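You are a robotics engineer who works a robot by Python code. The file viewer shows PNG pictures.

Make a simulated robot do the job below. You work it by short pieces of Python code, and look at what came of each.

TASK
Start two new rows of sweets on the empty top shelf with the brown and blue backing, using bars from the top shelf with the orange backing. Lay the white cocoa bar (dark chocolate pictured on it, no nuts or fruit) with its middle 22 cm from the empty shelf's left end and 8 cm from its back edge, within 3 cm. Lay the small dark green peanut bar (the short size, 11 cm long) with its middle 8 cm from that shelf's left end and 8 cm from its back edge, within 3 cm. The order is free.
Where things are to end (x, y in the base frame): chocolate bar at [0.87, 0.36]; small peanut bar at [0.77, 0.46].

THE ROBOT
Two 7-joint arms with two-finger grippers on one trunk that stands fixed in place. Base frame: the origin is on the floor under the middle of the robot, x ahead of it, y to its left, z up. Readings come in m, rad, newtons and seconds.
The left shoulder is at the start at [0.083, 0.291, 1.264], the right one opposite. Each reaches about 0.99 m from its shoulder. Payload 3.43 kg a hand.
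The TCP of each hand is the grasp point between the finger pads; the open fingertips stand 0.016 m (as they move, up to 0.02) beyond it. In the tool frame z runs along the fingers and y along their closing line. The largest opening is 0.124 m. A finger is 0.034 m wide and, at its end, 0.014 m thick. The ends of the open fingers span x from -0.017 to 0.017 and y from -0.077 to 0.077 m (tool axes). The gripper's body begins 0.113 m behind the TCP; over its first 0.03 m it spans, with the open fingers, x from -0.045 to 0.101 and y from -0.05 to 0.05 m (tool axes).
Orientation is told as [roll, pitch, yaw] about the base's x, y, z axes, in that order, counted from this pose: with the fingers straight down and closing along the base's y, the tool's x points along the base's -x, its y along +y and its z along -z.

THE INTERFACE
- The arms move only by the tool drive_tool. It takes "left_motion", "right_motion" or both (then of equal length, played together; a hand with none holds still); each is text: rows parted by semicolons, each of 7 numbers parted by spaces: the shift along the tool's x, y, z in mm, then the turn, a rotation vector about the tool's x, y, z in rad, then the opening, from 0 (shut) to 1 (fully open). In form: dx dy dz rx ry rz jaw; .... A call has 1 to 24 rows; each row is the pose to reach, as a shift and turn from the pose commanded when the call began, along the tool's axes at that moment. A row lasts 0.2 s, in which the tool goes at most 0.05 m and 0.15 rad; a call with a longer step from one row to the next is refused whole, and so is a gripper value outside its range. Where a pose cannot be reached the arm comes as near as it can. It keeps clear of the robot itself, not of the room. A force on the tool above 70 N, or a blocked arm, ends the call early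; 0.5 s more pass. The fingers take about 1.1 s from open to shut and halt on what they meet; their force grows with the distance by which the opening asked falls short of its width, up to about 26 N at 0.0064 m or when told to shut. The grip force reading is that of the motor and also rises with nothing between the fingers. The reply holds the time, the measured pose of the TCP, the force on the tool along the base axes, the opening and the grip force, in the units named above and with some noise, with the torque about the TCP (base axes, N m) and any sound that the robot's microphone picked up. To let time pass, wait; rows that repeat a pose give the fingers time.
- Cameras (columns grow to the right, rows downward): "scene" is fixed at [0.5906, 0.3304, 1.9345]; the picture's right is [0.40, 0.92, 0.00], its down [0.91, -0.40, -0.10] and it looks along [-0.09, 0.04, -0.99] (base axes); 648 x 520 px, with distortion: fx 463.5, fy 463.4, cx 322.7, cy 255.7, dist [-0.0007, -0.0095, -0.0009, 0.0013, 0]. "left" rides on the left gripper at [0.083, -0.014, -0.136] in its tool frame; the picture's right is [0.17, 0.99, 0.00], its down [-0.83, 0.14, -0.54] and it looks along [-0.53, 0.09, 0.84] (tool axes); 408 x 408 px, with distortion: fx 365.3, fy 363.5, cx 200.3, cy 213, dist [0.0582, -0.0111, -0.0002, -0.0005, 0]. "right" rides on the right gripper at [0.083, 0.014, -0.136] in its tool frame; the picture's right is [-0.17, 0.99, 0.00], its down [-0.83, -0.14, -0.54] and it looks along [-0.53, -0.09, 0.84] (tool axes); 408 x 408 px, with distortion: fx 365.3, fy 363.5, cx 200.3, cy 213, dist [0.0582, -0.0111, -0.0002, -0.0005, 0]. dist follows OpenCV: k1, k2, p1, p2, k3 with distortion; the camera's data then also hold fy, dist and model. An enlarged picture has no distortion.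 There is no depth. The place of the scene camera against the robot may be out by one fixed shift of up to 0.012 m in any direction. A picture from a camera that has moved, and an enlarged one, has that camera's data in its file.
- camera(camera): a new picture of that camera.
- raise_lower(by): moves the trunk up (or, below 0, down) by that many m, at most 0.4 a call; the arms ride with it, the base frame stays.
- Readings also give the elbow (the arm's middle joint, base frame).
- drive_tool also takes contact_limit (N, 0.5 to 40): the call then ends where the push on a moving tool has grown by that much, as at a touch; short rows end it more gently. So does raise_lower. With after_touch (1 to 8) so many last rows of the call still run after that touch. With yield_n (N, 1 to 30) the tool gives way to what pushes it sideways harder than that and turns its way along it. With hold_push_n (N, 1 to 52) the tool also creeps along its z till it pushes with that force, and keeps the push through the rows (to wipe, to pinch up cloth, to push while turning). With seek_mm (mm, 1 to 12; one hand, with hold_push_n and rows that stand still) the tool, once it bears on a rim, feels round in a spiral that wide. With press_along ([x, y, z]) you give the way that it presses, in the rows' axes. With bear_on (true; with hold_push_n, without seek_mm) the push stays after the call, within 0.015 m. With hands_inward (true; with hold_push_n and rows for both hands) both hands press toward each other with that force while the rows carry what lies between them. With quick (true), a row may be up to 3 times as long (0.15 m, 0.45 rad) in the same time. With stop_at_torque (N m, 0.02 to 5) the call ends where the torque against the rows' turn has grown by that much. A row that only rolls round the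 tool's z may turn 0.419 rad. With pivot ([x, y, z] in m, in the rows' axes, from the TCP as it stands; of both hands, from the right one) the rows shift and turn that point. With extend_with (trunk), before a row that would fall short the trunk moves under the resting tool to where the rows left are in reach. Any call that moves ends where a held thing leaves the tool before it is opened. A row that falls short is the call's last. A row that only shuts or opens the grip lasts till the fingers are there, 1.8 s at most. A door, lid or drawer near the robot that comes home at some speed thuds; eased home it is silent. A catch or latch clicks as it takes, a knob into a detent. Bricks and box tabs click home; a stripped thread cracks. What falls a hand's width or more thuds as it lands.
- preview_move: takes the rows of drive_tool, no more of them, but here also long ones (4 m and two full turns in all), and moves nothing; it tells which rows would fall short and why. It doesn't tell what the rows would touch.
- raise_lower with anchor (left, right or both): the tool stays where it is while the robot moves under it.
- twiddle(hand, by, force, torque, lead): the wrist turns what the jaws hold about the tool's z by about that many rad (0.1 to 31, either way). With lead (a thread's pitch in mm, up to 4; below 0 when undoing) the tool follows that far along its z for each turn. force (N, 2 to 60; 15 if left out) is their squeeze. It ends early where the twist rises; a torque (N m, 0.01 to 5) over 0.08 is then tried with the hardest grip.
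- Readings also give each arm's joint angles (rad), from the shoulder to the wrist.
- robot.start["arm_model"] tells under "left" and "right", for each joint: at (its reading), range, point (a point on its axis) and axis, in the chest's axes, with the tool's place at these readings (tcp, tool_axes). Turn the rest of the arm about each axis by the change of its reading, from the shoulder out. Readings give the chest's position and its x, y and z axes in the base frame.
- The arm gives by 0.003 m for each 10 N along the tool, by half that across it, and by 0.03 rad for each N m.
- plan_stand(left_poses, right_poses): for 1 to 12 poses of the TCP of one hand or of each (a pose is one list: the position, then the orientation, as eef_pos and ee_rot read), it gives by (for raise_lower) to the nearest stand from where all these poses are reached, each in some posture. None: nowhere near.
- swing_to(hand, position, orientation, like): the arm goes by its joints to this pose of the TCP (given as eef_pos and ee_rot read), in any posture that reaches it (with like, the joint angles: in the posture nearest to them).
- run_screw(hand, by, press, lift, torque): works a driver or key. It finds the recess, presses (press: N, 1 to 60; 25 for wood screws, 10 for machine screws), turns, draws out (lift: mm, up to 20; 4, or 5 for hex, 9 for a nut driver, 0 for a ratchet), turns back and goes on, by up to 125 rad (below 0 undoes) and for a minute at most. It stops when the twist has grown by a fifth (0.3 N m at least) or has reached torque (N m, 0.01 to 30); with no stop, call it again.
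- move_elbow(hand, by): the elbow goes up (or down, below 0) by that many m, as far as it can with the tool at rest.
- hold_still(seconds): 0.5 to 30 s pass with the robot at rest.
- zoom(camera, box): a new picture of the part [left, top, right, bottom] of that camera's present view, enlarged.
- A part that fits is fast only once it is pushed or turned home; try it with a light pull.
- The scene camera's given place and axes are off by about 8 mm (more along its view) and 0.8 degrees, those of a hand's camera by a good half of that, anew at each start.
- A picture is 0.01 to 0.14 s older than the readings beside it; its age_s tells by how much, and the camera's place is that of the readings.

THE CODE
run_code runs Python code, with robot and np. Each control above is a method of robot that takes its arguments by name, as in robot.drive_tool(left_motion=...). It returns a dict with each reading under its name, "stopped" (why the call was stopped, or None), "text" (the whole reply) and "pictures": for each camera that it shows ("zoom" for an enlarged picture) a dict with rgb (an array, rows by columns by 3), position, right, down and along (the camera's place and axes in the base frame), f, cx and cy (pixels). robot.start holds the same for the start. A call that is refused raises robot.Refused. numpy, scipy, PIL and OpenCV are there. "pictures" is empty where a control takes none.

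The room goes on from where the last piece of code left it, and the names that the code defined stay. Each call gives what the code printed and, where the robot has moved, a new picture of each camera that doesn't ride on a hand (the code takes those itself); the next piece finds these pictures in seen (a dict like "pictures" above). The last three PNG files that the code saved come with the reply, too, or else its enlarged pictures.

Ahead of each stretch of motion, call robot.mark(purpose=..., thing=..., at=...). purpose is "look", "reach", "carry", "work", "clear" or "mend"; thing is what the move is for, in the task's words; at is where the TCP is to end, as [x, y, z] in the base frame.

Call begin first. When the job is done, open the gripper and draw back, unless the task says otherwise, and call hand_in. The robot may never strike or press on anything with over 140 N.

Request:
begin()

```text
The code runs in /workdir/runs/start0.
t: 0.0
left_eef_pos: [0.3564, 0.4713, 1.1865]
left_ee_rot: [0.0, 0.001, -0.003]
left_ft_force: [0.2, -0.5, -0.8]
left_wrist_torque: [-0.01, 0.01, -0.03]
left_opening: 0.124
left_finger_force: 0.1
left_joint angles: [0.648, 2.3, 0.185, 2.251, -1.281, 0.749, 2.384]
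left_elbow: [0.0798, 0.5732, 1.5256]
right_eef_pos: [0.4281, 0.0685, 1.1959]
right_ee_rot: [-0.001, -0.002, 0.0]
right_ft_force: [0.4, -0.4, 0.3]
right_wrist_torque: [-0.01, 0.01, 0.0]
right_opening: 0.1239
right_finger_force: 0.1
right_joint angles: [2.78, -0.11, -1.587, 1.576, -1.459, 0.686, -2.993]
right_elbow: [0.3726, -0.2127, 1.5068]
trunk travel left (down, up): [-0.421, 0.17]
chest position: [0.0658, 0.0001, 1.2747]
chest axes: [[0.8694, 0.0, -0.4941], [0.0, 1.0, 0.0], [0.4941, 0.0, 0.8694]]
at 0 s; pictures: scene
```

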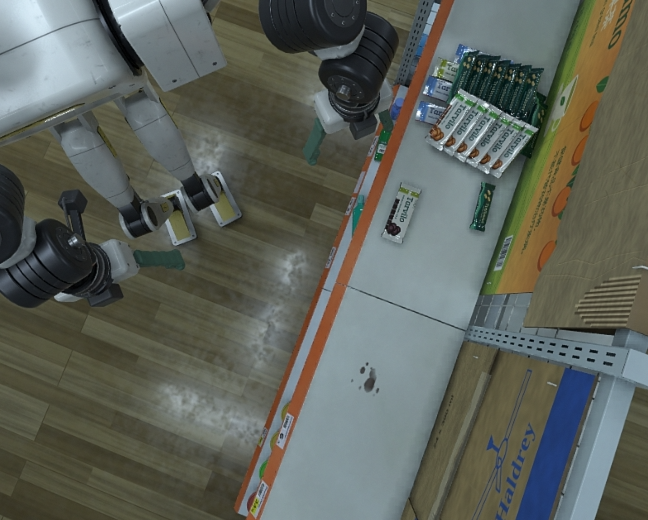

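```python
import cv2
from PIL import Image
s=robot.start
print(s.keys())
for k,v in s.items():
    if k not in('pictures','text'): print(k,v)
p=s['pictures']['scene']
print({k:v for k,v in p.items() if k!='rgb'})
Image.fromarray(p['rgb']).resize((1296,1040),Image.LANCZOS).save('a.png')
z=robot.zoom(camera='scene',box=[400,30,570,190])
z1=z['pictures']['zoom'];print({k:v for k,v in z1.items() if k!='rgb'},z1['rgb'].shape)
Image.fromarray(z1['rgb']).save('b.png')
z=robot.zoom(camera='scene',box=[365,150,515,270])
z2=z['pictures']['zoom'];Image.fromarray(z2['rgb']).save('c.png')
```

```text
dict_keys(['stopped', 'text', 't', 'left_eef_pos', 'left_ee_rot', 'left_ft_force', 'left_wrist_torque', 'left_opening', 'left_finger_force', 'left_joint angles', 'left_elbow', 'right_eef_pos', 'right_ee_rot', 'right_ft_force', 'right_wrist_torque', 'right_opening', 'right_finger_force', 'right_joint angles', 'right_elbow', 'trunk travel left (down, up)', 'chest position', 'chest axes', 'pictures', 'arm_model'])
stopped None
t 0.0
left_eef_pos [0.3564, 0.4713, 1.1865]
left_ee_rot [0.0, 0.001, -0.003]
left_ft_force [0.2, -0.5, -0.8]
left_wrist_torque [-0.01, 0.01, -0.03]
left_opening 0.124
left_finger_force 0.1
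left_joint angles [0.648, 2.3, 0.185, 2.251, -1.281, 0.749, 2.384]
left_elbow [0.0798, 0.5732, 1.5256]
right_eef_pos [0.4281, 0.0685, 1.1959]
right_ee_rot [-0.001, -0.002, 0.0]
right_ft_force [0.4, -0.4, 0.3]
right_wrist_torque [-0.01, 0.01, 0.0]
right_opening 0.1239
right_finger_force 0.1
right_joint angles [2.78, -0.11, -1.587, 1.576, -1.459, 0.686, -2.993]
right_elbow [0.3726, -0.2127, 1.5068]
trunk travel left (down, up) [-0.421, 0.17]
chest position [0.0658, 0.0001, 1.2747]
chest axes [[0.8694, 0.0, -0.4941], [0.0, 1.0, 0.0], [0.4941, 0.0, 0.8694]]
arm_model {'left': {'at': [0.64804, 2.29999, 0.1857, 2.2506, -1.2816, 0.74892, 2.38464], 'range': [[-1.15192, 2.96706], [-0.40143, 2.56563], [-2.56563, 2.56563], [0.03491, 2.51327], [-1.46608, 1.46608], [-2.00713, 2.00713], [-3.00197, 3.00197]], 'point': [[0.02, 0.2161, 0.0], [0.02, 0.291, 0.0], [-0.0264, 0.377, 0.0613], [-0.1123, 0.5739, 0.227], [0.1111, 0.4349, 0.3129], [0.1747, 0.4724, 0.2814], [0.2019, 0.4723, 0.2336]], 'axis': [[0.0, -1.0, 0.0], [0.7973, 0.0, 0.6036], [0.4022, -0.7457, -0.5312], [0.5896, 0.6549, -0.4728], [-0.1276, -0.5025, -0.8551], [-0.5964, 0.7278, -0.3387], [-0.4936, 0.0003, 0.8697]], 'slides': [False, False, False, False, False, False, False], 'tcp': [0.2956, 0.4723, 0.0684], 'tool_axes': [[-0.8697, 0.0012, -0.4936], [0.0012, 1.0, 0.0003], [0.4936, -0.0003, -0.8697]]}, 'right': {'at': [2.78031, -0.11048, -1.58703, 1.57586, -1.45997, 0.68574, -2.99237], 'range': [[-1.15192, 2.96706], [-0.40143, 2.56563], [-2.56563, 2.56563], [0.03491, 2.51327], [-1.46608, 1.46608], [-2.00713, 2.00713], [-3.00197, 3.00197]], 'point': [[0.02, -0.216, 0.0], [0.02, -0.291, 0.0], [0.0606, -0.2782, 0.1073], [0.1544, -0.2166, 0.3543], [0.1587, 0.0601, 0.3529], [0.2331, 0.0677, 0.3238], [0.2604, 0.0676, 0.276]], 'axis':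 [[0.0, -1.0, 0.0], [0.9354, 0.0, -0.3535], [0.3514, 0.1102, 0.9297], [-0.9359, 0.0161, 0.3518], [0.3513, 0.1153, 0.9292], [-0.129, 0.9889, -0.0739], [0.4953, -0.0003, -0.8687]], 'slides': [False, False, False, False, False, False, False], 'tcp': [0.3545, 0.0676, 0.111], 'tool_axes': [[-0.8687, -0.0001, -0.4953], [0.0001, 1.0, -0.0003], [0.4953, -0.0003, -0.8687]]}}
{'position': array([0.5906, 0.3304, 1.9345]), 'right': array([0.3976, 0.9176, 0.    ]), 'down': array([ 0.9127, -0.3955, -0.1023]), 'along': array([-0.0938,  0.0407, -0.9948]), 'f': 463.5, 'cx': 322.7, 'cy': 255.7, 'fy': 463.4, 'dist': array([-0.0007, -0.0095, -0.0009,  0.0013,  0.    ]), 'model': 'radial', 'age_s': 0.04}
{'position': array([0.5906, 0.3304, 1.9345]), 'right': array([0.3976, 0.9176, 0.    ]), 'down': array([ 0.9127, -0.3955, -0.1023]), 'along': array([-0.0938,  0.0407, -0.9948]), 'f': 1504.1, 'cx': -202.4, 'cy': 732.3, 'age_s': 0.04} (520, 648, 3)
at 0 s; pictures: a.png, b.png, c.png
```

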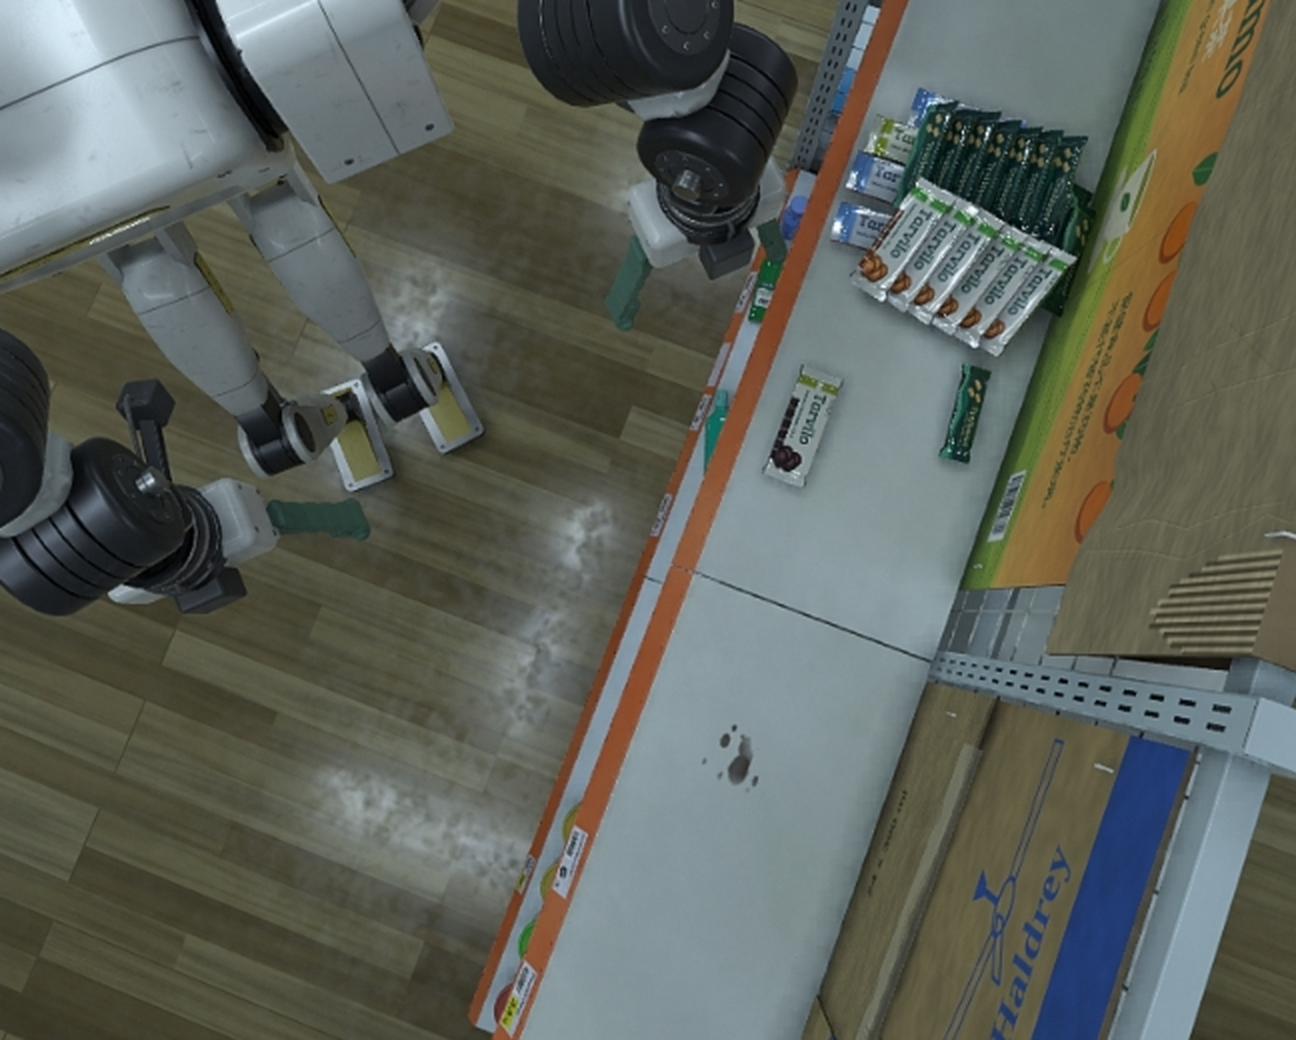

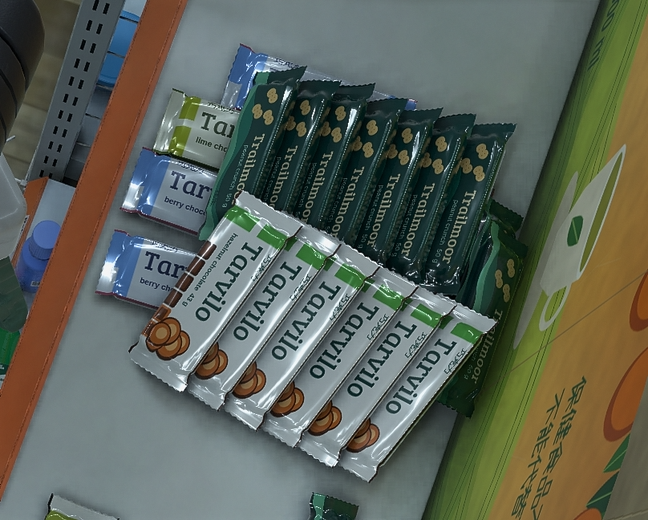

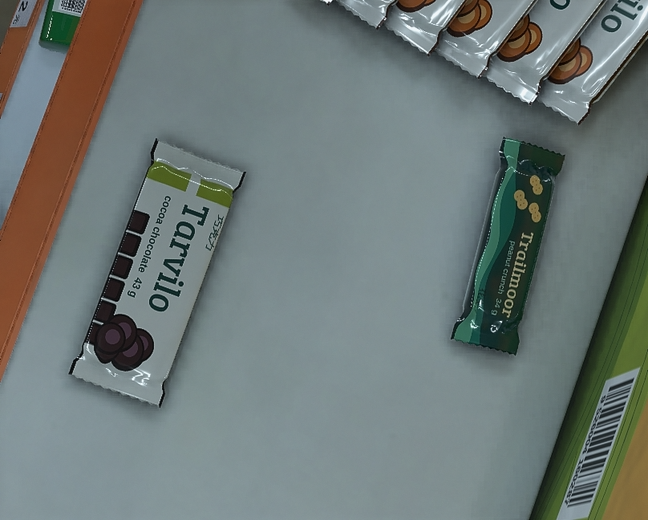

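```python
def ray(p,u,v):
    fx=p['f'];fy=p.get('fy',fx)
    K=np.array([[fx,0,p['cx']],[0,fy,p['cy']],[0,0,1]])
    d=np.array(p['dist'],float) if 'dist' in p else np.zeros(5)
    x,y=cv2.undistortPoints(np.array([[[u,v]]],float),K,d)[0,0]
    r=np.array(p['right'])*x+np.array(p['down'])*y+np.array(p['along'])
    return np.array(p['position']),r/np.linalg.norm(r)
def onz(p,u,v,z):
    o,r=ray(p,u,v);return o+r*(z-o[2])/r[2]
def proj(p,X):
    fx=p['f'];fy=p.get('fy',fx)
    K=np.array([[fx,0,p['cx']],[0,fy,p['cy']],[0,0,1]])
    d=np.array(p['dist'],float) if 'dist' in p else np.zeros(5)
    X=np.atleast_2d(np.array(X,float))-p['position']
    C=X@np.array([p['right'],p['down'],p['along']]).T
    return cv2.projectPoints(C,np.zeros(3),np.zeros(3),K,d)[0][:,0]
np.set_printoptions(precision=4,suppress=True)
S0=p
for zz in(0.9,0.95,1.0,1.05,1.1,1.15):
    a=onz(z2,534,146,zz);b=onz(z2,484,347,zz)
    c=onz(z2,201,155,zz);d=onz(z2,115,391,zz)
    print(zz,'pea',(a+b)/2,np.linalg.norm(a-b),'choc',(c+d)/2,np.linalg.norm(c-d),'corner',onz(S0,466,330,zz),onz(S0,347,286,zz))
L0=robot.camera(camera='left')['pictures']['left'];R0=robot.camera(camera='right')['pictures']['right']
Image.fromarray(L0['rgb']).resize((816,816),Image.LANCZOS).save('a.png')
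Image.fromarray(R0['rgb']).resize((816,816),Image.LANCZOS).save('b.png')
z3=robot.zoom(camera='scene',box=[400,230,648,430])['pictures']['zoom'];Image.fromarray(z3['rgb']).save('c.png')
```

```text
0.9 pea [0.5352 0.7499 0.9   ] 0.11127784273397481 choc [0.4747 0.5752 0.9   ] 0.13406618388372776 corner [0.7701 0.5971 0.9   ] [0.5769 0.3954 0.9   ]
0.95 pea [0.5378 0.7296 0.95  ] 0.10589950330748975 choc [0.4803 0.5634 0.95  ] 0.1275864263253069 corner [0.7614 0.5842 0.95  ] [0.5775 0.3923 0.95  ]
1.0 pea [0.5405 0.7094 1.    ] 0.10052116388100481 choc [0.4859 0.5516 1.    ] 0.12110666876688596 corner [0.7527 0.5714 1.    ] [0.5782 0.3891 1.    ]
1.05 pea [0.5432 0.6891 1.05  ] 0.09514282445451977 choc [0.4915 0.5397 1.05  ] 0.11462691120846522 corner [0.744  0.5585 1.05  ] [0.5789 0.386  1.05  ]
1.1 pea [0.5459 0.6688 1.1   ] 0.08976448502803472 choc [0.4971 0.5279 1.1   ] 0.10814715365004422 corner [0.7354 0.5456 1.1   ] [0.5795 0.3828 1.1   ]
1.15 pea [0.5486 0.6485 1.15  ] 0.08438614560154975 choc [0.5027 0.5161 1.15  ] 0.1016673960916234 corner [0.7267 0.5327 1.15  ] [0.5802 0.3797 1.15  ]
at 0 s; pictures: a.png, b.png, c.png
```

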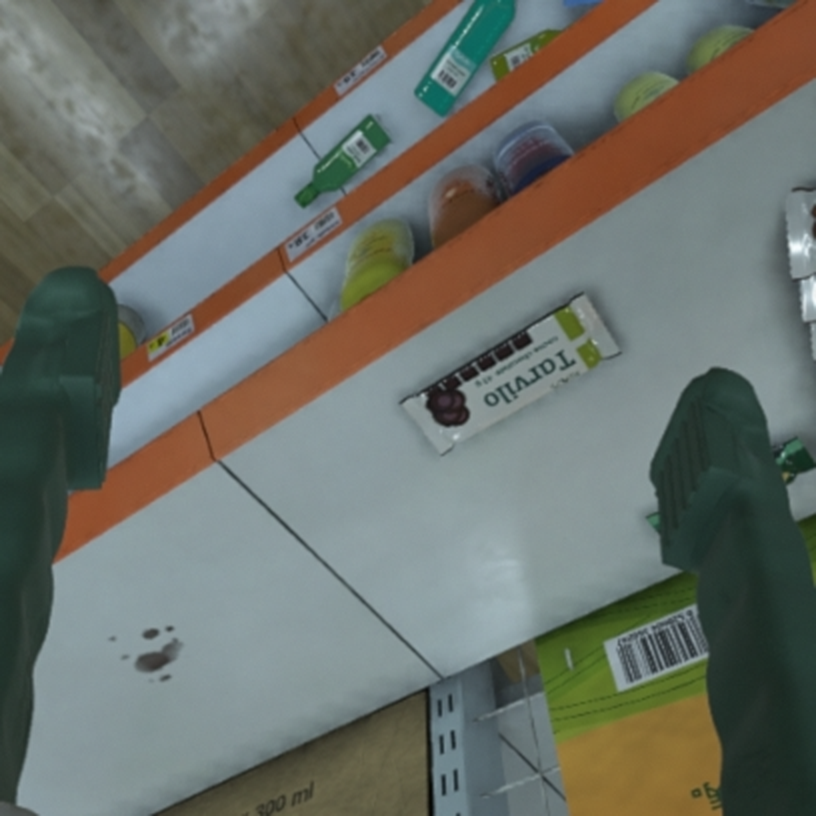

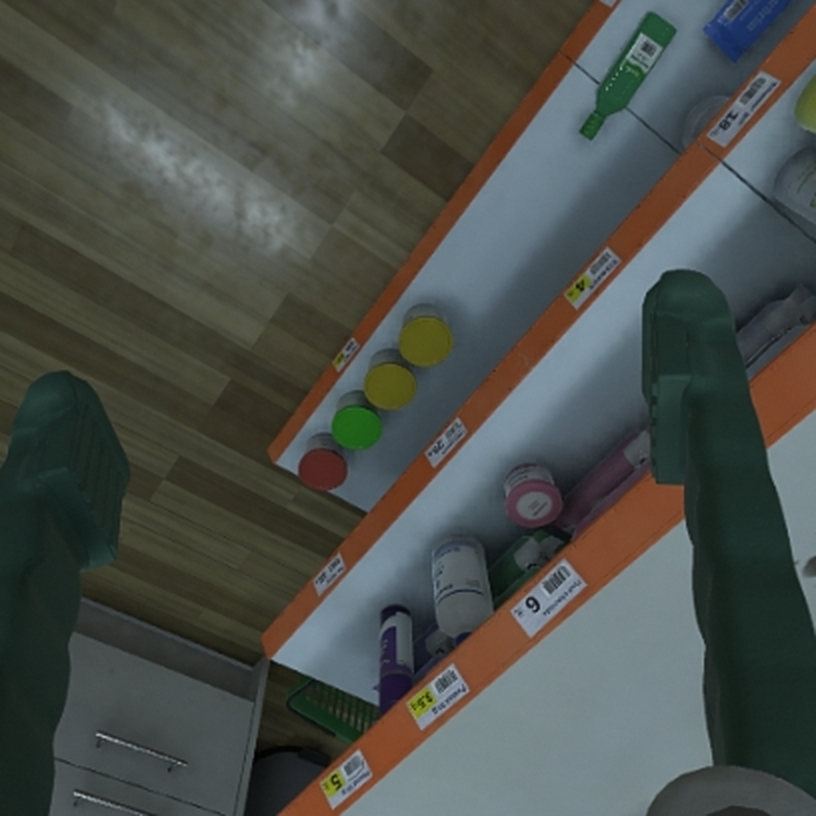

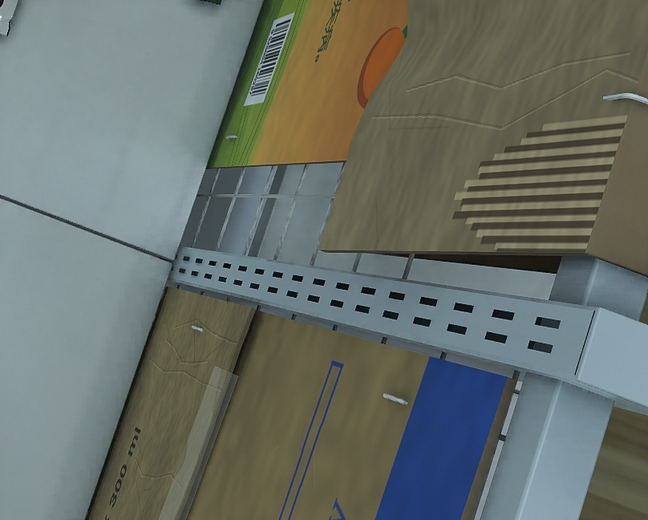

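```python
def tri(*obs):
    A=np.zeros((3,3));b=np.zeros(3);rs=[]
    for p,u,v in obs:
        o,r=ray(p,u,v);M=np.eye(3)-np.outer(r,r);A+=M;b+=M@o;rs.append((o,M))
    X=np.linalg.solve(A,b)
    return X,[round(float(np.linalg.norm(M@(X-o))),4) for o,M in rs]
h=lambda u,v:((u+.5)/2-.5,(v+.5)/2-.5)
for a,b in[((401,403),(70,374)),((443,455),(161,406)),((583,292),(156,139)),((621,353),(245,172))]:
    print(tri((L0,*h(*a)),(z2,*b)))
for a,b in[((217,459),(695,572)),((443,678),(932,661)),((151,633),(725,740)),((201,411),(675,565))]:
    print(tri((L0,*h(*a)),(S0,*h(*b))))
print({k:v for k,v in L0.items() if k!='rgb'})
zl=robot.zoom(camera='left',box=[180,120,340,250])['pictures']['zoom'];Image.fromarray(zl['rgb']).resize((816,816),Image.LANCZOS).save('a.png')
# top-down rectified
def ortho(p,z,x0,x1,y0,y1,s=1000):
    xs=np.arange(x1,x0,-1/s);ys=np.arange(y1,y0,-1/s)
    Y,X=np.meshgrid(ys,xs)
    uv=proj(p,np.c_[X.ravel(),Y.ravel(),np.full(X.size,z)]).reshape(*X.shape,2).astype(np.float32)
    return cv2.remap(p['rgb'],uv[...,0],uv[...,1],cv2.INTER_CUBIC)
o=ortho(S0,0.91,0.1,1.2,0.0,1.1).copy()
for t in[(0.87,0.36),(0.77,0.46)]:
    cv2.circle(o,(int((1.1-t[1])*1000),int((1.2-t[0])*1000)),30,(255,0,0),2)
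Image.fromarray(o).save('b.png')
```

```text
(array([0.507 , 0.5019, 0.9242]), [0.0047, 0.0047])
(array([0.5407, 0.5364, 0.9262]), [0.0053, 0.0053])
(array([0.4145, 0.5924, 0.9259]), [0.0043, 0.0043])
(array([0.4487, 0.6271, 0.9252]), [0.0045, 0.0045])
(array([0.5749, 0.3889, 0.9193]), [0.0063, 0.0063])
(array([0.7665, 0.5833, 0.9216]), [0.0073, 0.0073])
(array([0.7523, 0.345 , 0.9204]), [0.0072, 0.0072])
(array([0.5577, 0.3724, 0.8905]), [0.0074, 0.0074])
{'position': array([0.2727, 0.4586, 1.3229]), 'right': array([-0.1644,  0.9864, -0.0005]), 'down': array([0.8316, 0.1389, 0.5377]), 'along': array([ 0.5304,  0.088 , -0.8431]), 'f': 365.3, 'cx': 200.3, 'cy': 213.0, 'fy': 363.5, 'dist': array([ 0.0582, -0.0111, -0.0002, -0.0005,  0.    ]), 'model': 'radial', 'age_s': 0.027}
at 0 s; pictures: a.png, b.png
```

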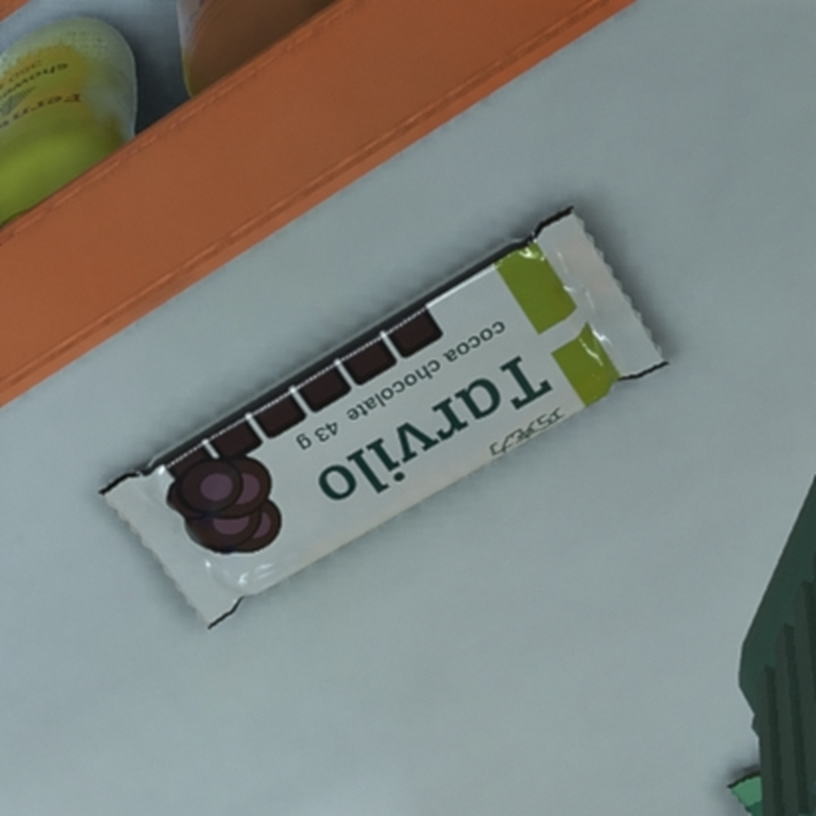

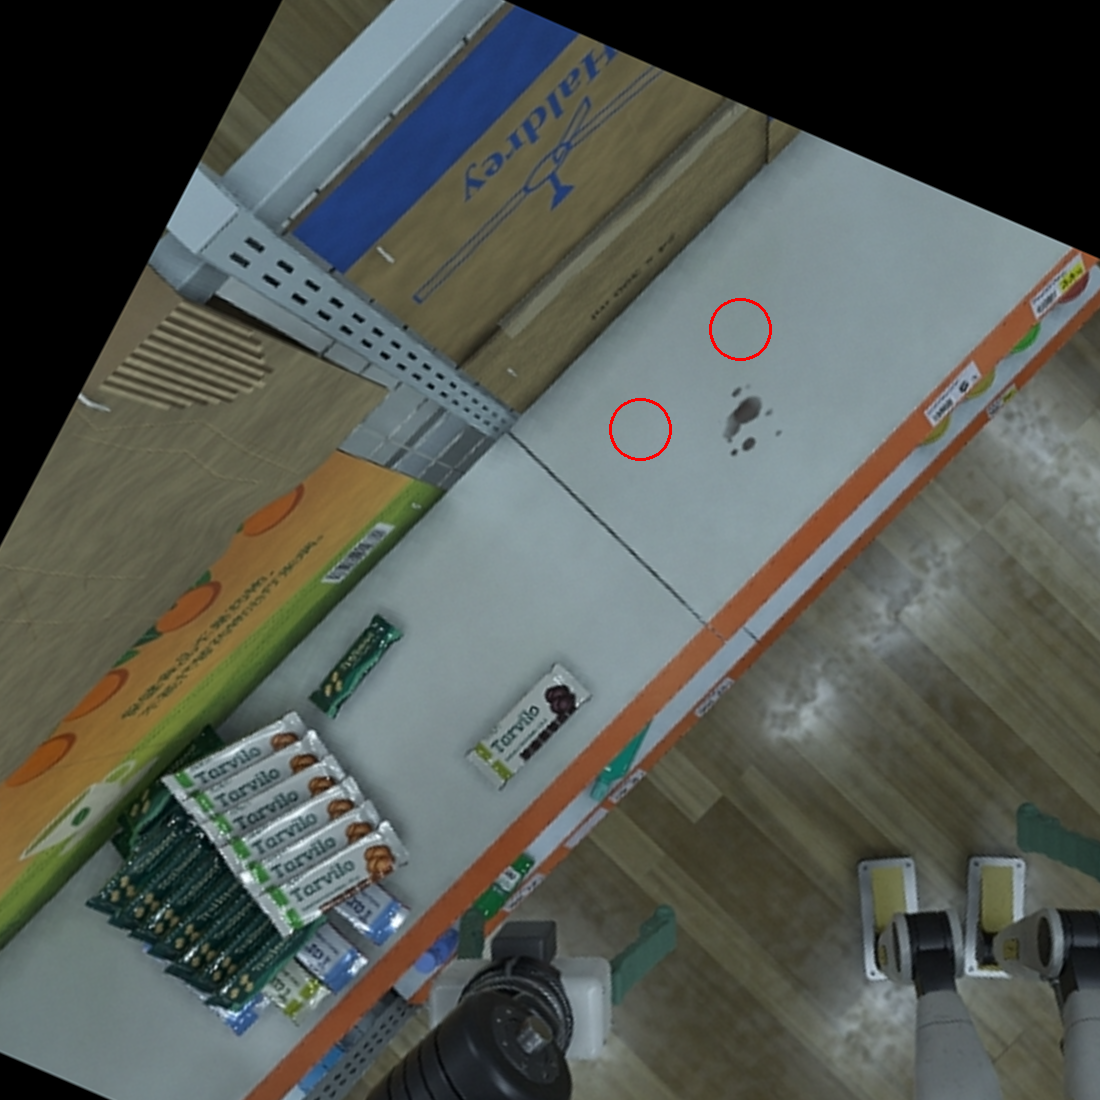

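```python
from scipy.spatial.transform import Rotation as Rot
R00=np.diag([-1.,1,-1])
def R_of(rpy): return Rot.from_euler('xyz',rpy).as_matrix()@R00
def rpy_of(R): return Rot.from_matrix(R@R00.T).as_euler('xyz')
for nm,a in dict(seamF=(217,459),seamB=(443,678),back1=(155,815),back2=(428,687),back3=(535,638),back4=(683,572),fr1=(57,562),fr2=(815,80)).items():
    X=onz(L0,*h(*a),0.92);print(nm,X,'n',(X[0]+X[1])/2**.5,'u',(X[0]-X[1])/2**.5)
cc=[onz(L0,*h(*a),0.925) for a in[(401,403),(443,455),(583,292),(621,353)]]
print(np.mean(cc,0),cc[0]+cc[1]-cc[2]-cc[3])
def Rg(yaw,lean_u=0,lean_n=0):
    # degrees; lean_u: wrist toward tool +x ; lean_n: wrist away from the wall
    return Rot.from_euler('z',yaw,degrees=True).as_matrix()@Rot.from_euler('x',lean_n,degrees=True).as_matrix()@Rot.from_euler('y',-lean_u,degrees=True).as_matrix()@R00
print(Rg(-45,20,10))
for lu,ln in[(0,0),(0,8),(10,0),(10,8),(15,5),(20,0),(20,5),(25,0),(30,0)]:
    R=Rg(-45,lu,ln)
    ps=[[0.478,0.56,0.94,*rpy_of(R)],[0.87,0.36,0.94,*rpy_of(R)],[0.87,0.36,1.0,*rpy_of(R)]]
    r=robot.plan_stand(left_poses=[[float(x) for x in q] for q in ps]);print(lu,ln,r['text'])
z4=robot.zoom(camera='scene',box=[270,0,450,170])['pictures']['zoom'];Image.fromarray(z4['rgb']).save('a.png')
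z5=robot.zoom(camera='scene',box=[0,160,200,320])['pictures']['zoom'];Image.fromarray(z5['rgb']).save('b.png')
z6=robot.zoom(camera='scene',box=[430,160,540,250])['pictures']['zoom'];Image.fromarray(z6['rgb']).save('c.png')
```

```text
seamF [0.5721 0.3832 0.92  ] n 0.6754947781401025 u 0.133625140576725
seamB [0.7665 0.5761 0.92  ] n 0.9493326872609656 u 0.13461140524795462
back1 [1.0047 0.3405 0.92  ] n 0.951215305052281 u 0.4697057124800528
back2 [0.7798 0.5659 0.92  ] n 0.9515052052687027 u 0.15123208461460977
back3 [0.7067 0.639  0.92  ] n 0.9515411748307563 u 0.047925630042810086
back4 [0.6186 0.7279 0.92  ] n 0.9521043712759621 u -0.07733978080959025
fr1 [0.684  0.2721 0.92  ] n 0.6760806192630068 u 0.2912789558678423
fr2 [0.2925 0.668  0.92  ] n 0.6791844501633418 u -0.26549371436031693
[0.4775 0.5597 0.925 ] [ 0.1823 -0.1822  0.    ]
[[-0.6225  0.6964  0.3572]
 [ 0.7065  0.6964 -0.1265]
 [-0.3368  0.1736 -0.9254]]
0 0 by: None
0 8 by: None
10 0 by: None
10 8 by: None
15 5 by: None
20 0 by: None
20 5 by: -0.2
25 0 by: None
30 0 by: -0.2
at 0 s; pictures: scene, a.png, b.png, c.png
```

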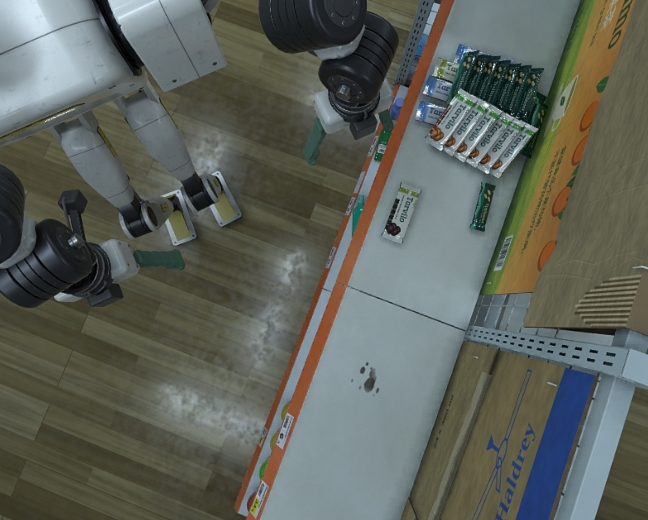

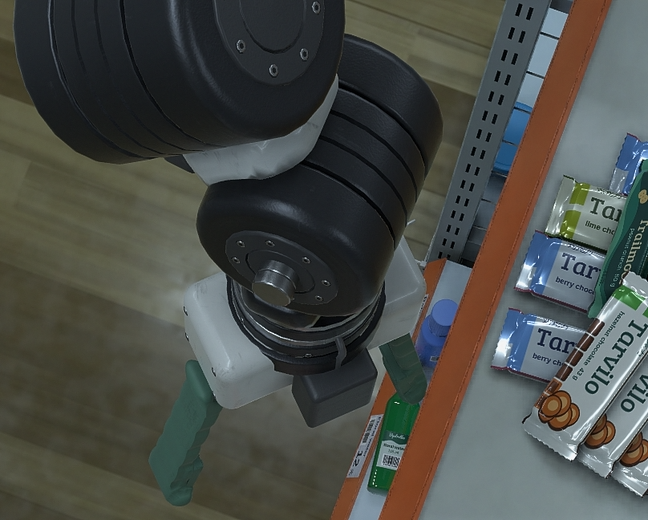

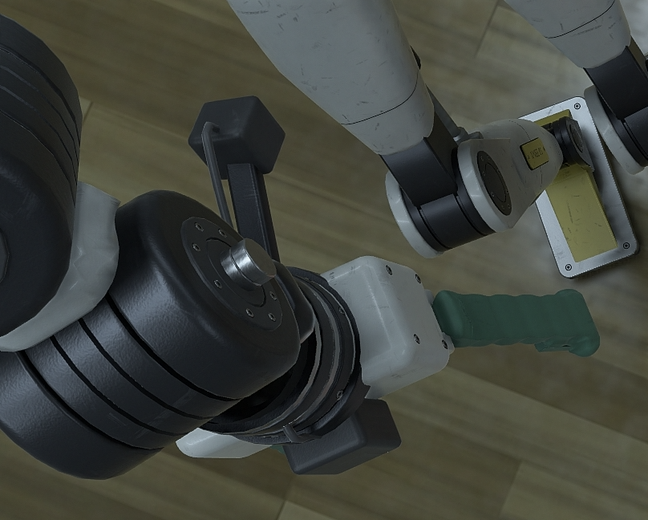

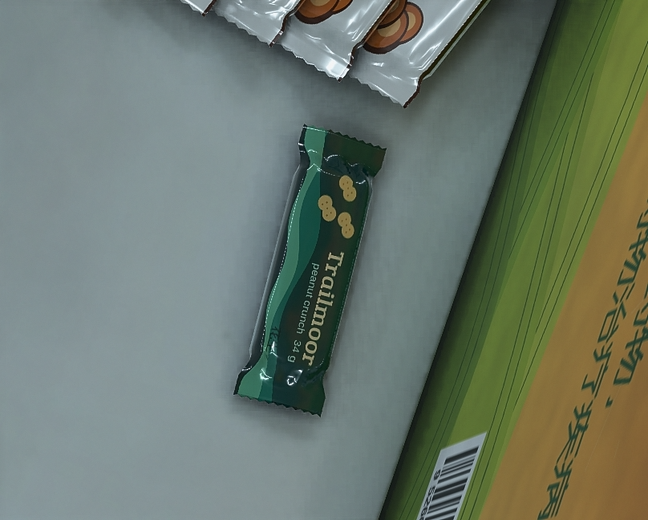

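```python
from scipy.optimize import least_squares
AM=s['arm_model']['left']
q0=np.array(AM['at']);lo,hi=np.array(AM['range']).T
PT=np.array(AM['point']);AX=np.array(AM['axis']);AX/=np.linalg.norm(AX,axis=1)[:,None]
st=dict(s)
def fk(q,st_=None):
    st_=st_ or st
    C=np.array(st_['chest axes']).T;c=np.array(st_['chest position'])
    R=np.eye(3);t=np.zeros(3);pts=[];axs=[]
    for i in range(7):
        pts.append(C@(R@PT[i]+t)+c);axs.append(C@R@AX[i])
        Ri=Rot.from_rotvec(AX[i]*(q[i]-q0[i])).as_matrix()
        t=R@(PT[i]-Ri@PT[i])+t;R=R@Ri
    return C@(R@np.array(AM['tcp'])+t)+c, C@R@np.array(AM['tool_axes']).T, np.array(pts),np.array(axs)
print(fk(q0))
def ik(P,R,qs,st_=None,w=0.002):
    def f(q):
        p,r,_,_=fk(q,st_)
        return np.r_[p-P,0.3*Rot.from_matrix(r@R.T).as_rotvec(),w*(q-qs)]
    o=least_squares(f,np.clip(qs,lo+.031,hi-.031),bounds=(lo+.03,hi-.03))
    return o.x,np.linalg.norm(o.fun[:6])
def PS(*ps):
    return robot.plan_stand(left_poses=[[float(x) for x in (*P,*rpy_of(R))] for P,R in ps])['text']
for lu,ln in[(0,0),(0,10),(0,20),(10,0),(10,10),(15,10),(20,0),(20,5),(20,10),(25,5),(25,10),(30,0),(30,5),(30,10),(40,0)]:
    R=Rg(-45,lu,ln)
    q,e=ik(np.array([0.87,0.36,0.94]),R,q0)
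    print(lu,ln,PS(([0.87,0.36,0.94],R)),'|',PS(([0.478,0.56,0.94],R)),'|',PS(([0.535,0.735,0.94],R)),'|',PS(([0.77,0.46,0.94],R)),q,round(e,4))
print(robot.preview_move(left_motion='-100 80 200 0 0 0.7 1'))
```

```text
(array([0.3566, 0.4724, 1.1881]), array([[-1.    ,  0.0012, -0.0006],
       [ 0.0012,  1.    , -0.0003],
       [ 0.0006, -0.0003, -1.    ]]), array([[0.0832, 0.2162, 1.2648],
       [0.0832, 0.2911, 1.2648],
       [0.0731, 0.3771, 1.341 ],
       [0.0803, 0.574 , 1.5275],
       [0.317 , 0.435 , 1.4918],
       [0.3567, 0.4725, 1.433 ],
       [0.3568, 0.4724, 1.378 ]]), array([[ 0.    , -1.    ,  0.    ],
       [ 0.9914,  0.    ,  0.1308],
       [ 0.0872, -0.7457, -0.6606],
       [ 0.279 ,  0.6549, -0.7024],
       [-0.5334, -0.5025, -0.6804],
       [-0.6858,  0.7278,  0.0002],
       [ 0.0006,  0.0003,  1.    ]]))
0 0 by: None | by: 0.0 | by: -0.1 | by: None [-1.049   2.5356  1.5046  0.9832 -1.2083  0.0115  1.1715] 0.1316
0 10 by: None | by: 0.0 | by: 0.0 | by: -0.2 [-1.086   2.5356  1.5709  1.0397 -1.2027 -0.1834  1.163 ] 0.1155
0 20 by: -0.2 | by: 0.0 | by: 0.0 | by: -0.2 [-1.1219  2.5356  1.6101  1.1049 -1.1796 -0.371   1.1628] 0.1024
10 0 by: None | by: 0.0 | by: -0.1 | by: -0.2 [-1.0471  2.5356  1.4619  0.947  -1.0975  0.1097  1.1743] 0.0993
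10 10 by: -0.2 | by: 0.0 | by: 0.0 | by: -0.2 [-1.0896  2.5356  1.5506  1.0039 -1.1017 -0.1033  1.138 ] 0.082
15 10 by: -0.2 | by: 0.0 | by: -0.1 | by: -0.2 [-1.0913  2.5356  1.5343  0.983  -1.0458 -0.0543  1.1268] 0.066
20 0 by: -0.3 | by: 0.0 | by: -0.1 | by: -0.2 [-1.0441  2.5356  1.3937  0.9078 -0.9615  0.2317  1.1933] 0.0688
20 5 by: -0.2 | by: 0.0 | by: -0.1 | by: -0.2 [-1.0687  2.5356  1.4585  0.9312 -0.979   0.1153  1.1514] 0.0594
20 10 by: -0.2 | by: 0.0 | by: -0.1 | by: -0.2 [-1.0927  2.5356  1.512   0.9601 -0.9847  0.0024  1.1179] 0.0505
25 5 by: -0.2 | by: 0.0 | by: -0.1 | by: -0.2 [-1.0687  2.5356  1.4215  0.9081 -0.9051  0.1831  1.158 ] 0.0449
25 10 by: -0.2 | by: 0.0 | by: -0.1 | by: -0.2 [-1.0937  2.5356  1.482   0.935  -0.9163  0.0681  1.1134] 0.0358
30 0 by: -0.3 | by: 0.0 | by: -0.2 | by: -0.2 [-1.0447  2.5356  1.3003  0.8653 -0.7862  0.3737  1.241 ] 0.0405
30 5 by: -0.3 | by: 0.0 | by: -0.2 | by: -0.2 [-1.0695  2.5356  1.3765  0.8839 -0.82    0.2578  1.1728] 0.0311
30 10 by: -0.3 | by: 0.0 | by: -0.1 | by: -0.2 [-1.0945  2.5356  1.442   0.9083 -0.8374  0.1435  1.1162] 0.022
40 0 by: -0.3 | by: 0.0 | by: -0.2 | by: -0.3 [-1.0648  2.5356  1.2087  0.8133 -0.5669  0.5147  1.3183] 0.0154
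{'stopped': None, 'text': 'every row is in reach', 'every row is in reach': '', 'pictures': {}}
at 0 s; pictures: scene
```

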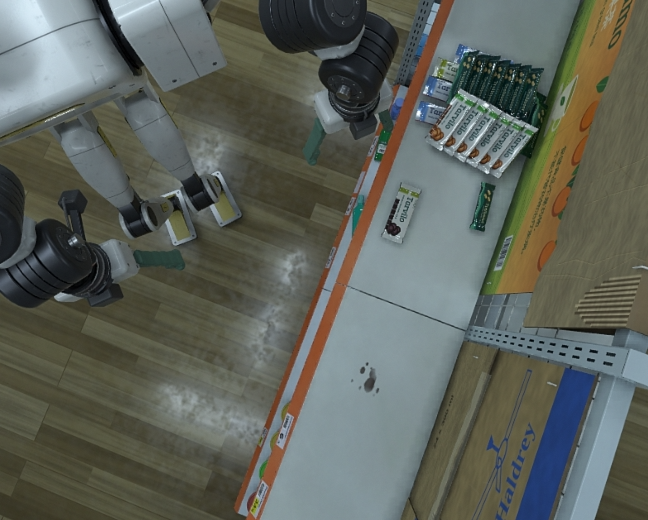

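```python
import time
rng=np.random.default_rng(0)
def ikall(P,R,st_=None,n=25):
    out=[]
    for i in range(n):
        q,e=ik(np.array(P),R,rng.uniform(lo,hi),st_,w=1e-4);out.append((e,q))
    out.sort(key=lambda x:x[0]);return out
t0=time.time()
for lu,ln in[(10,10),(20,5),(30,10),(0,20)]:
    print(lu,ln,ikall([0.87,0.36,0.94],Rg(-45,lu,ln),n=8)[0])
print(time.time()-t0)
sh=np.array([0.083,0.291,1.264])
for el in(20,40,60):
    d=np.array([np.cos(np.radians(el)),0,-np.sin(np.radians(el))])
    R=Rg(0,90-el,0);prev=None;o=[]
    for r in np.arange(0.92,1.42,0.02):
        t=PS((sh+d*r,R))
        if t!=prev:o.append((round(r,2),t));prev=t
        if 'None' in t:break
    print(el,o,time.time()-t0)
```

```text
10 10 (np.float64(5.26958504568643e-07), array([ 1.7518,  0.0913,  0.053 ,  0.4486, -0.0585, -1.4402, -0.8479]))
20 5 (np.float64(4.6238212213316005e-07), array([ 1.9209,  0.2185,  0.0442,  0.0649, -0.6088, -1.1407, -0.4279]))
30 10 (np.float64(2.9718502939798053e-08), array([ 2.2796,  0.4166, -2.5356,  0.8656, -0.2858,  0.5171,  1.7019]))
0 20 (np.float64(6.033906264086013e-07), array([ 1.7325,  0.0595, -0.2423,  0.4794,  0.0907, -1.447 , -0.817 ]))
2.3746771812438965
20 [(np.float64(0.92), 'by: -0.2'), (np.float64(0.94), 'by: -0.3'), (np.float64(0.96), 'by: -0.4'), (np.float64(1.1), 'by: None')] 3.4921202659606934
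40 [(np.float64(0.92), 'by: -0.2'), (np.float64(1.0), 'by: -0.3'), (np.float64(1.08), 'by: -0.4'), (np.float64(1.24), 'by: None')] 5.434681415557861
60 [(np.float64(0.92), 'by: -0.1'), (np.float64(0.94), 'by: -0.2'), (np.float64(1.04), 'by: -0.3'), (np.float64(1.14), 'by: -0.4'), (np.float64(1.34), 'by: None')] 7.855821371078491
at 0 s; pictures: scene
```

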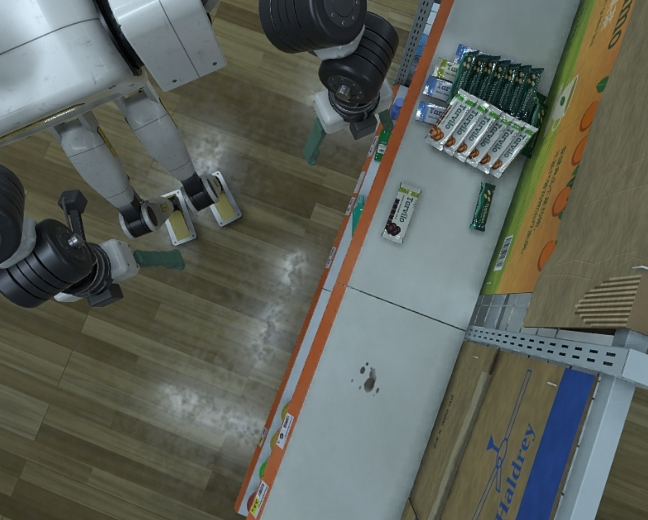

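```python
def circ(c,a,r,n=40):
    a=a/np.linalg.norm(a);b=np.cross(a,[0.3,0.2,1.1]);b/=np.linalg.norm(b);d=np.cross(a,b)
    t=np.linspace(0,2*np.pi,n)[:,None];return c+r*(np.cos(t)*b+np.sin(t)*d)
P,R,pts,axs=fk(q0)
z7=robot.zoom(camera='scene',box=[210,0,450,190])['pictures']['zoom']
im=cv2.resize(z7['rgb'],None,fx=2,fy=2,interpolation=cv2.INTER_CUBIC)
im=(255*(im/255.)**0.7).astype(np.uint8)
def dr(X,col): cv2.polylines(im,[(proj(z7,X)*2).astype(np.int32)],False,col,1)
for t in(-0.04,0,0.04,0.08): dr(circ(pts[5]+axs[5]*t,axs[5],0.04),(255,0,0))
dr(np.array([pts[3],pts[4],pts[5],pts[6],P]),(255,255,0))
dr(np.array([pts[5],pts[5]+[0,0,.05]]),(0,255,255))
dr(np.array([pts[4],pts[4]-axs[4]*.05]),(0,255,0))
dr(np.array([P+R@np.array([x,y,-0.143]) for x,y in[(-.03,-.05),(-.03,.05),(.03,.05),(.03,-.05),(-.03,-.05)]]),(255,0,255))
dr(np.array([P+R@np.array([x,y,0.016]) for x,y in[(-.017,-.077),(-.017,.077),(.017,.077),(.017,-.077),(-.017,-.077)]]),(255,0,255))
Image.fromarray(im).save('a.png')
def stand(dz,dx,pitch):
    c,s_=np.cos(pitch),np.sin(pitch)
    return {'chest position':[0.0658+dx,0,1.2747+dz],'chest axes':[[c,0,-s_],[0,1,0],[s_,0,c]]}
stg=stand(-0.15,0.025,0.65)
N=np.array([1,1,0])/2**.5;U=np.array([1,-1,0])/2**.5
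nu=lambda X:np.array([X@N,X@U,X[2]])
for nm,qs in[('cur',np.array([-0.9,2.5,1.3,.9,-.8,.3,1.2])),('oth1',np.array([1.9,.2,0,.6,-.6,-1.1,-.4])),('oth2',np.array([2.3,.5,-1.6,.8,-1,0,1.])),('oth3',np.array([2.4,.4,-2.4,.9,-.3,.5,1.7]))]:
  for P_,lu,ln in[([0.87,0.36,0.94],25,0),([0.87,0.36,0.94],30,0),([0.87,0.36,0.94],40,0),([0.478,0.56,0.94],25,0),([0.535,0.735,0.94],10,10),([0.77,0.46,0.94],10,10)]:
    q,e=ik(np.array(P_),Rg(-45,lu,ln),qs,stg);_,_,pt,ax=fk(q,stg)
    print(nm,P_,lu,ln,q.round(2),round(e,4),'j5',nu(pt[4]).round(3),'j6',nu(pt[5]).round(3),'ax6',nu(ax[5]).round(2),'elb',pt[3].round(2))
```

```text
cur [0.87, 0.36, 0.94] 25 0 [-0.65  2.54  1.3   0.92 -1.09  0.41  1.25] 0.0422 j5 [0.804 0.189 1.215] j6 [0.838 0.216 1.147] ax6 [-0.31 -0.82 -0.49] elb [0.43 0.48 1.19]
cur [0.87, 0.36, 0.94] 30 0 [-0.64  2.54  1.24  0.91 -1.    0.49  1.28] 0.0266 j5 [0.811 0.184 1.207] j6 [0.849 0.213 1.142] ax6 [-0.28 -0.8  -0.53] elb [0.43 0.49 1.19]
cur [0.87, 0.36, 0.94] 40 0 [-0.71  2.52  1.34  0.83 -0.94  0.53  1.22] 0.0 j5 [0.831 0.17  1.19 ] j6 [0.87  0.203 1.128] ax6 [-0.35 -0.72 -0.6 ] elb [0.43 0.49 1.17]
cur [0.478, 0.56, 0.94] 25 0 [ 0.82  2.18 -0.44  1.98 -0.63  0.6   1.36] 0.0001 j5 [ 0.689 -0.181  1.226] j6 [ 0.734 -0.161  1.162] ax6 [-0.21 -0.89 -0.41] elb [0.1  0.61 1.32]
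cur [0.535, 0.735, 0.94] 10 10 [ 0.17  1.87  0.55  1.3  -1.44  0.27  0.7 ] 0.0001 j5 [ 0.829 -0.181  1.253] j6 [ 0.856 -0.184  1.177] ax6 [-0.74 -0.63 -0.24] elb [0.19 0.65 1.21]
cur [0.77, 0.46, 0.94] 10 10 [-0.51  2.51  1.14  1.01 -1.36  0.29  1.15] 0.0 j5 [0.794 0.173 1.25 ] j6 [0.828 0.177 1.178] ax6 [-0.38 -0.9  -0.23] elb [0.41 0.49 1.23]
oth1 [0.87, 0.36, 0.94] 25 0 [ 2.19  0.28  0.28  0.17 -1.05 -1.44 -0.05] 0.0 j5 [0.866 0.181 1.138] j6 [0.87  0.257 1.162] ax6 [-1.    0.04  0.02] elb [0.48 0.4  1.13]
oth1 [0.87, 0.36, 0.94] 30 0 [ 2.16  0.31  0.27  0.2  -1.2  -1.33  0.08] 0.0001 j5 [0.876 0.161 1.13 ] j6 [0.87  0.238 1.152] ax6 [-1.   -0.07 -0.04] elb [0.47 0.42 1.12]
oth1 [0.87, 0.36, 0.94] 40 0 [ 2.04  0.34  0.32  0.38 -1.42 -1.18  0.26] 0.0001 j5 [0.888 0.129 1.105] j6 [0.87  0.203 1.128] ax6 [-0.97 -0.19 -0.16] elb [0.47 0.43 1.08]
oth1 [0.478, 0.56, 0.94] 25 0 [ 2.04  0.84  0.96  0.06 -1.38 -1.98 -0.31] 0.2167 j5 [ 0.937 -0.188  1.044] j6 [ 0.962 -0.137  1.1  ] ax6 [-0.95  0.24  0.21] elb [0.34 0.6  1.09]
oth1 [0.535, 0.735, 0.94] 10 10 [ 2.24  0.96  0.58  0.06 -1.44 -1.98 -0.35] 0.0759 j5 [ 0.931 -0.254  1.134] j6 [ 0.952 -0.191  1.179] ax6 [-0.95  0.32  0.01] elb [0.31 0.62 1.14]
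oth1 [0.77, 0.46, 0.94] 10 10 [ 2.3   0.39 -0.01  0.06 -1.44 -1.5   0.25] 0.0362 j5 [0.889 0.122 1.181] j6 [0.868 0.199 1.184] ax6 [-0.96 -0.25 -0.14] elb [0.46 0.44 1.17]
oth2 [0.87, 0.36, 0.94] 25 0 [ 2.51  0.29 -2.36  0.46 -0.94  0.96  1.31] 0.0002 j5 [0.806 0.253 1.211] j6 [0.869 0.257 1.162] ax6 [-0.26 -0.87 -0.41] elb [0.47 0.38 1.2 ]
oth2 [0.87, 0.36, 0.94] 30 0 [ 2.47  0.38 -2.03  0.48 -1.1   0.73  1.12] 0.0001 j5 [0.821 0.229 1.215] j6 [0.87  0.238 1.152] ax6 [-0.44 -0.78 -0.45] elb [0.47 0.41 1.19]
oth2 [0.87, 0.36, 0.94] 40 0 [ 2.33  0.59 -1.49  0.7  -1.16  0.37  1.  ] 0.0 j5 [0.845 0.167 1.195] j6 [0.87  0.203 1.128] ax6 [-0.54 -0.64 -0.54] elb [0.44 0.48 1.15]
oth2 [0.478, 0.56, 0.94] 25 0 [ 1.34  1.69 -0.38  1.9  -1.44  0.39  1.15] 0.0003 j5 [ 0.706 -0.182  1.234] j6 [ 0.734 -0.162  1.162] ax6 [-0.41 -0.83 -0.39] elb [0.11 0.67 1.16]
oth2 [0.535, 0.735, 0.94] 10 10 [ 2.94  1.29 -2.2   1.18 -1.44  0.2   0.63] 0.0421 j5 [ 0.856 -0.177  1.225] j6 [ 0.88  -0.174  1.148] ax6 [-0.78 -0.57 -0.26] elb [0.22 0.65 1.18]
oth2 [0.77, 0.46, 0.94] 10 10 [ 2.57  0.64 -1.85  0.97 -1.44  0.19  1.1 ] 0.0 j5 [0.801 0.17  1.253] j6 [0.828 0.177 1.178] ax6 [-0.42 -0.88 -0.23] elb [0.42 0.5  1.22]
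oth3 [0.87, 0.36, 0.94] 25 0 [ 2.6   0.35 -2.54  0.69 -0.61  0.96  1.63] 0.0 j5 [0.804 0.234 1.202] j6 [0.87  0.257 1.162] ax6 [ 0.06 -0.9  -0.42] elb [0.46 0.4  1.22]
oth3 [0.87, 0.36, 0.94] 30 0 [ 2.64  0.44 -2.52  0.84 -0.47  0.86  1.71] 0.0 j5 [0.809 0.204 1.193] j6 [0.87  0.238 1.152] ax6 [ 0.14 -0.86 -0.49] elb [0.44 0.44 1.23]
oth3 [0.87, 0.36, 0.94] 40 0 [ 2.63  0.59 -2.4   1.   -0.37  0.71  1.7 ] 0.0 j5 [0.818 0.159 1.17 ] j6 [0.87  0.203 1.128] ax6 [ 0.13 -0.76 -0.64] elb [0.42 0.49 1.22]
oth3 [0.478, 0.56, 0.94] 25 0 [ 1.34  1.69 -0.38  1.9  -1.44  0.39  1.15] 0.0004 j5 [ 0.706 -0.182  1.234] j6 [ 0.734 -0.162  1.162] ax6 [-0.41 -0.83 -0.39] elb [0.11 0.67 1.16]
oth3 [0.535, 0.735, 0.94] 10 10 [ 2.94  1.29 -2.2   1.17 -1.44  0.2   0.63] 0.0421 j5 [ 0.856 -0.177  1.225] j6 [ 0.88  -0.174  1.148] ax6 [-0.78 -0.57 -0.26] elb [0.22 0.65 1.18]
oth3 [0.77, 0.46, 0.94] 10 10 [ 2.84  0.54 -2.54  1.16 -0.95  0.58  1.43] 0.0 j5 [0.773 0.171 1.236] j6 [0.828 0.177 1.178] ax6 [-0.11 -0.97 -0.19] elb [0.4  0.47 1.29]
at 0 s; pictures: a.png
```

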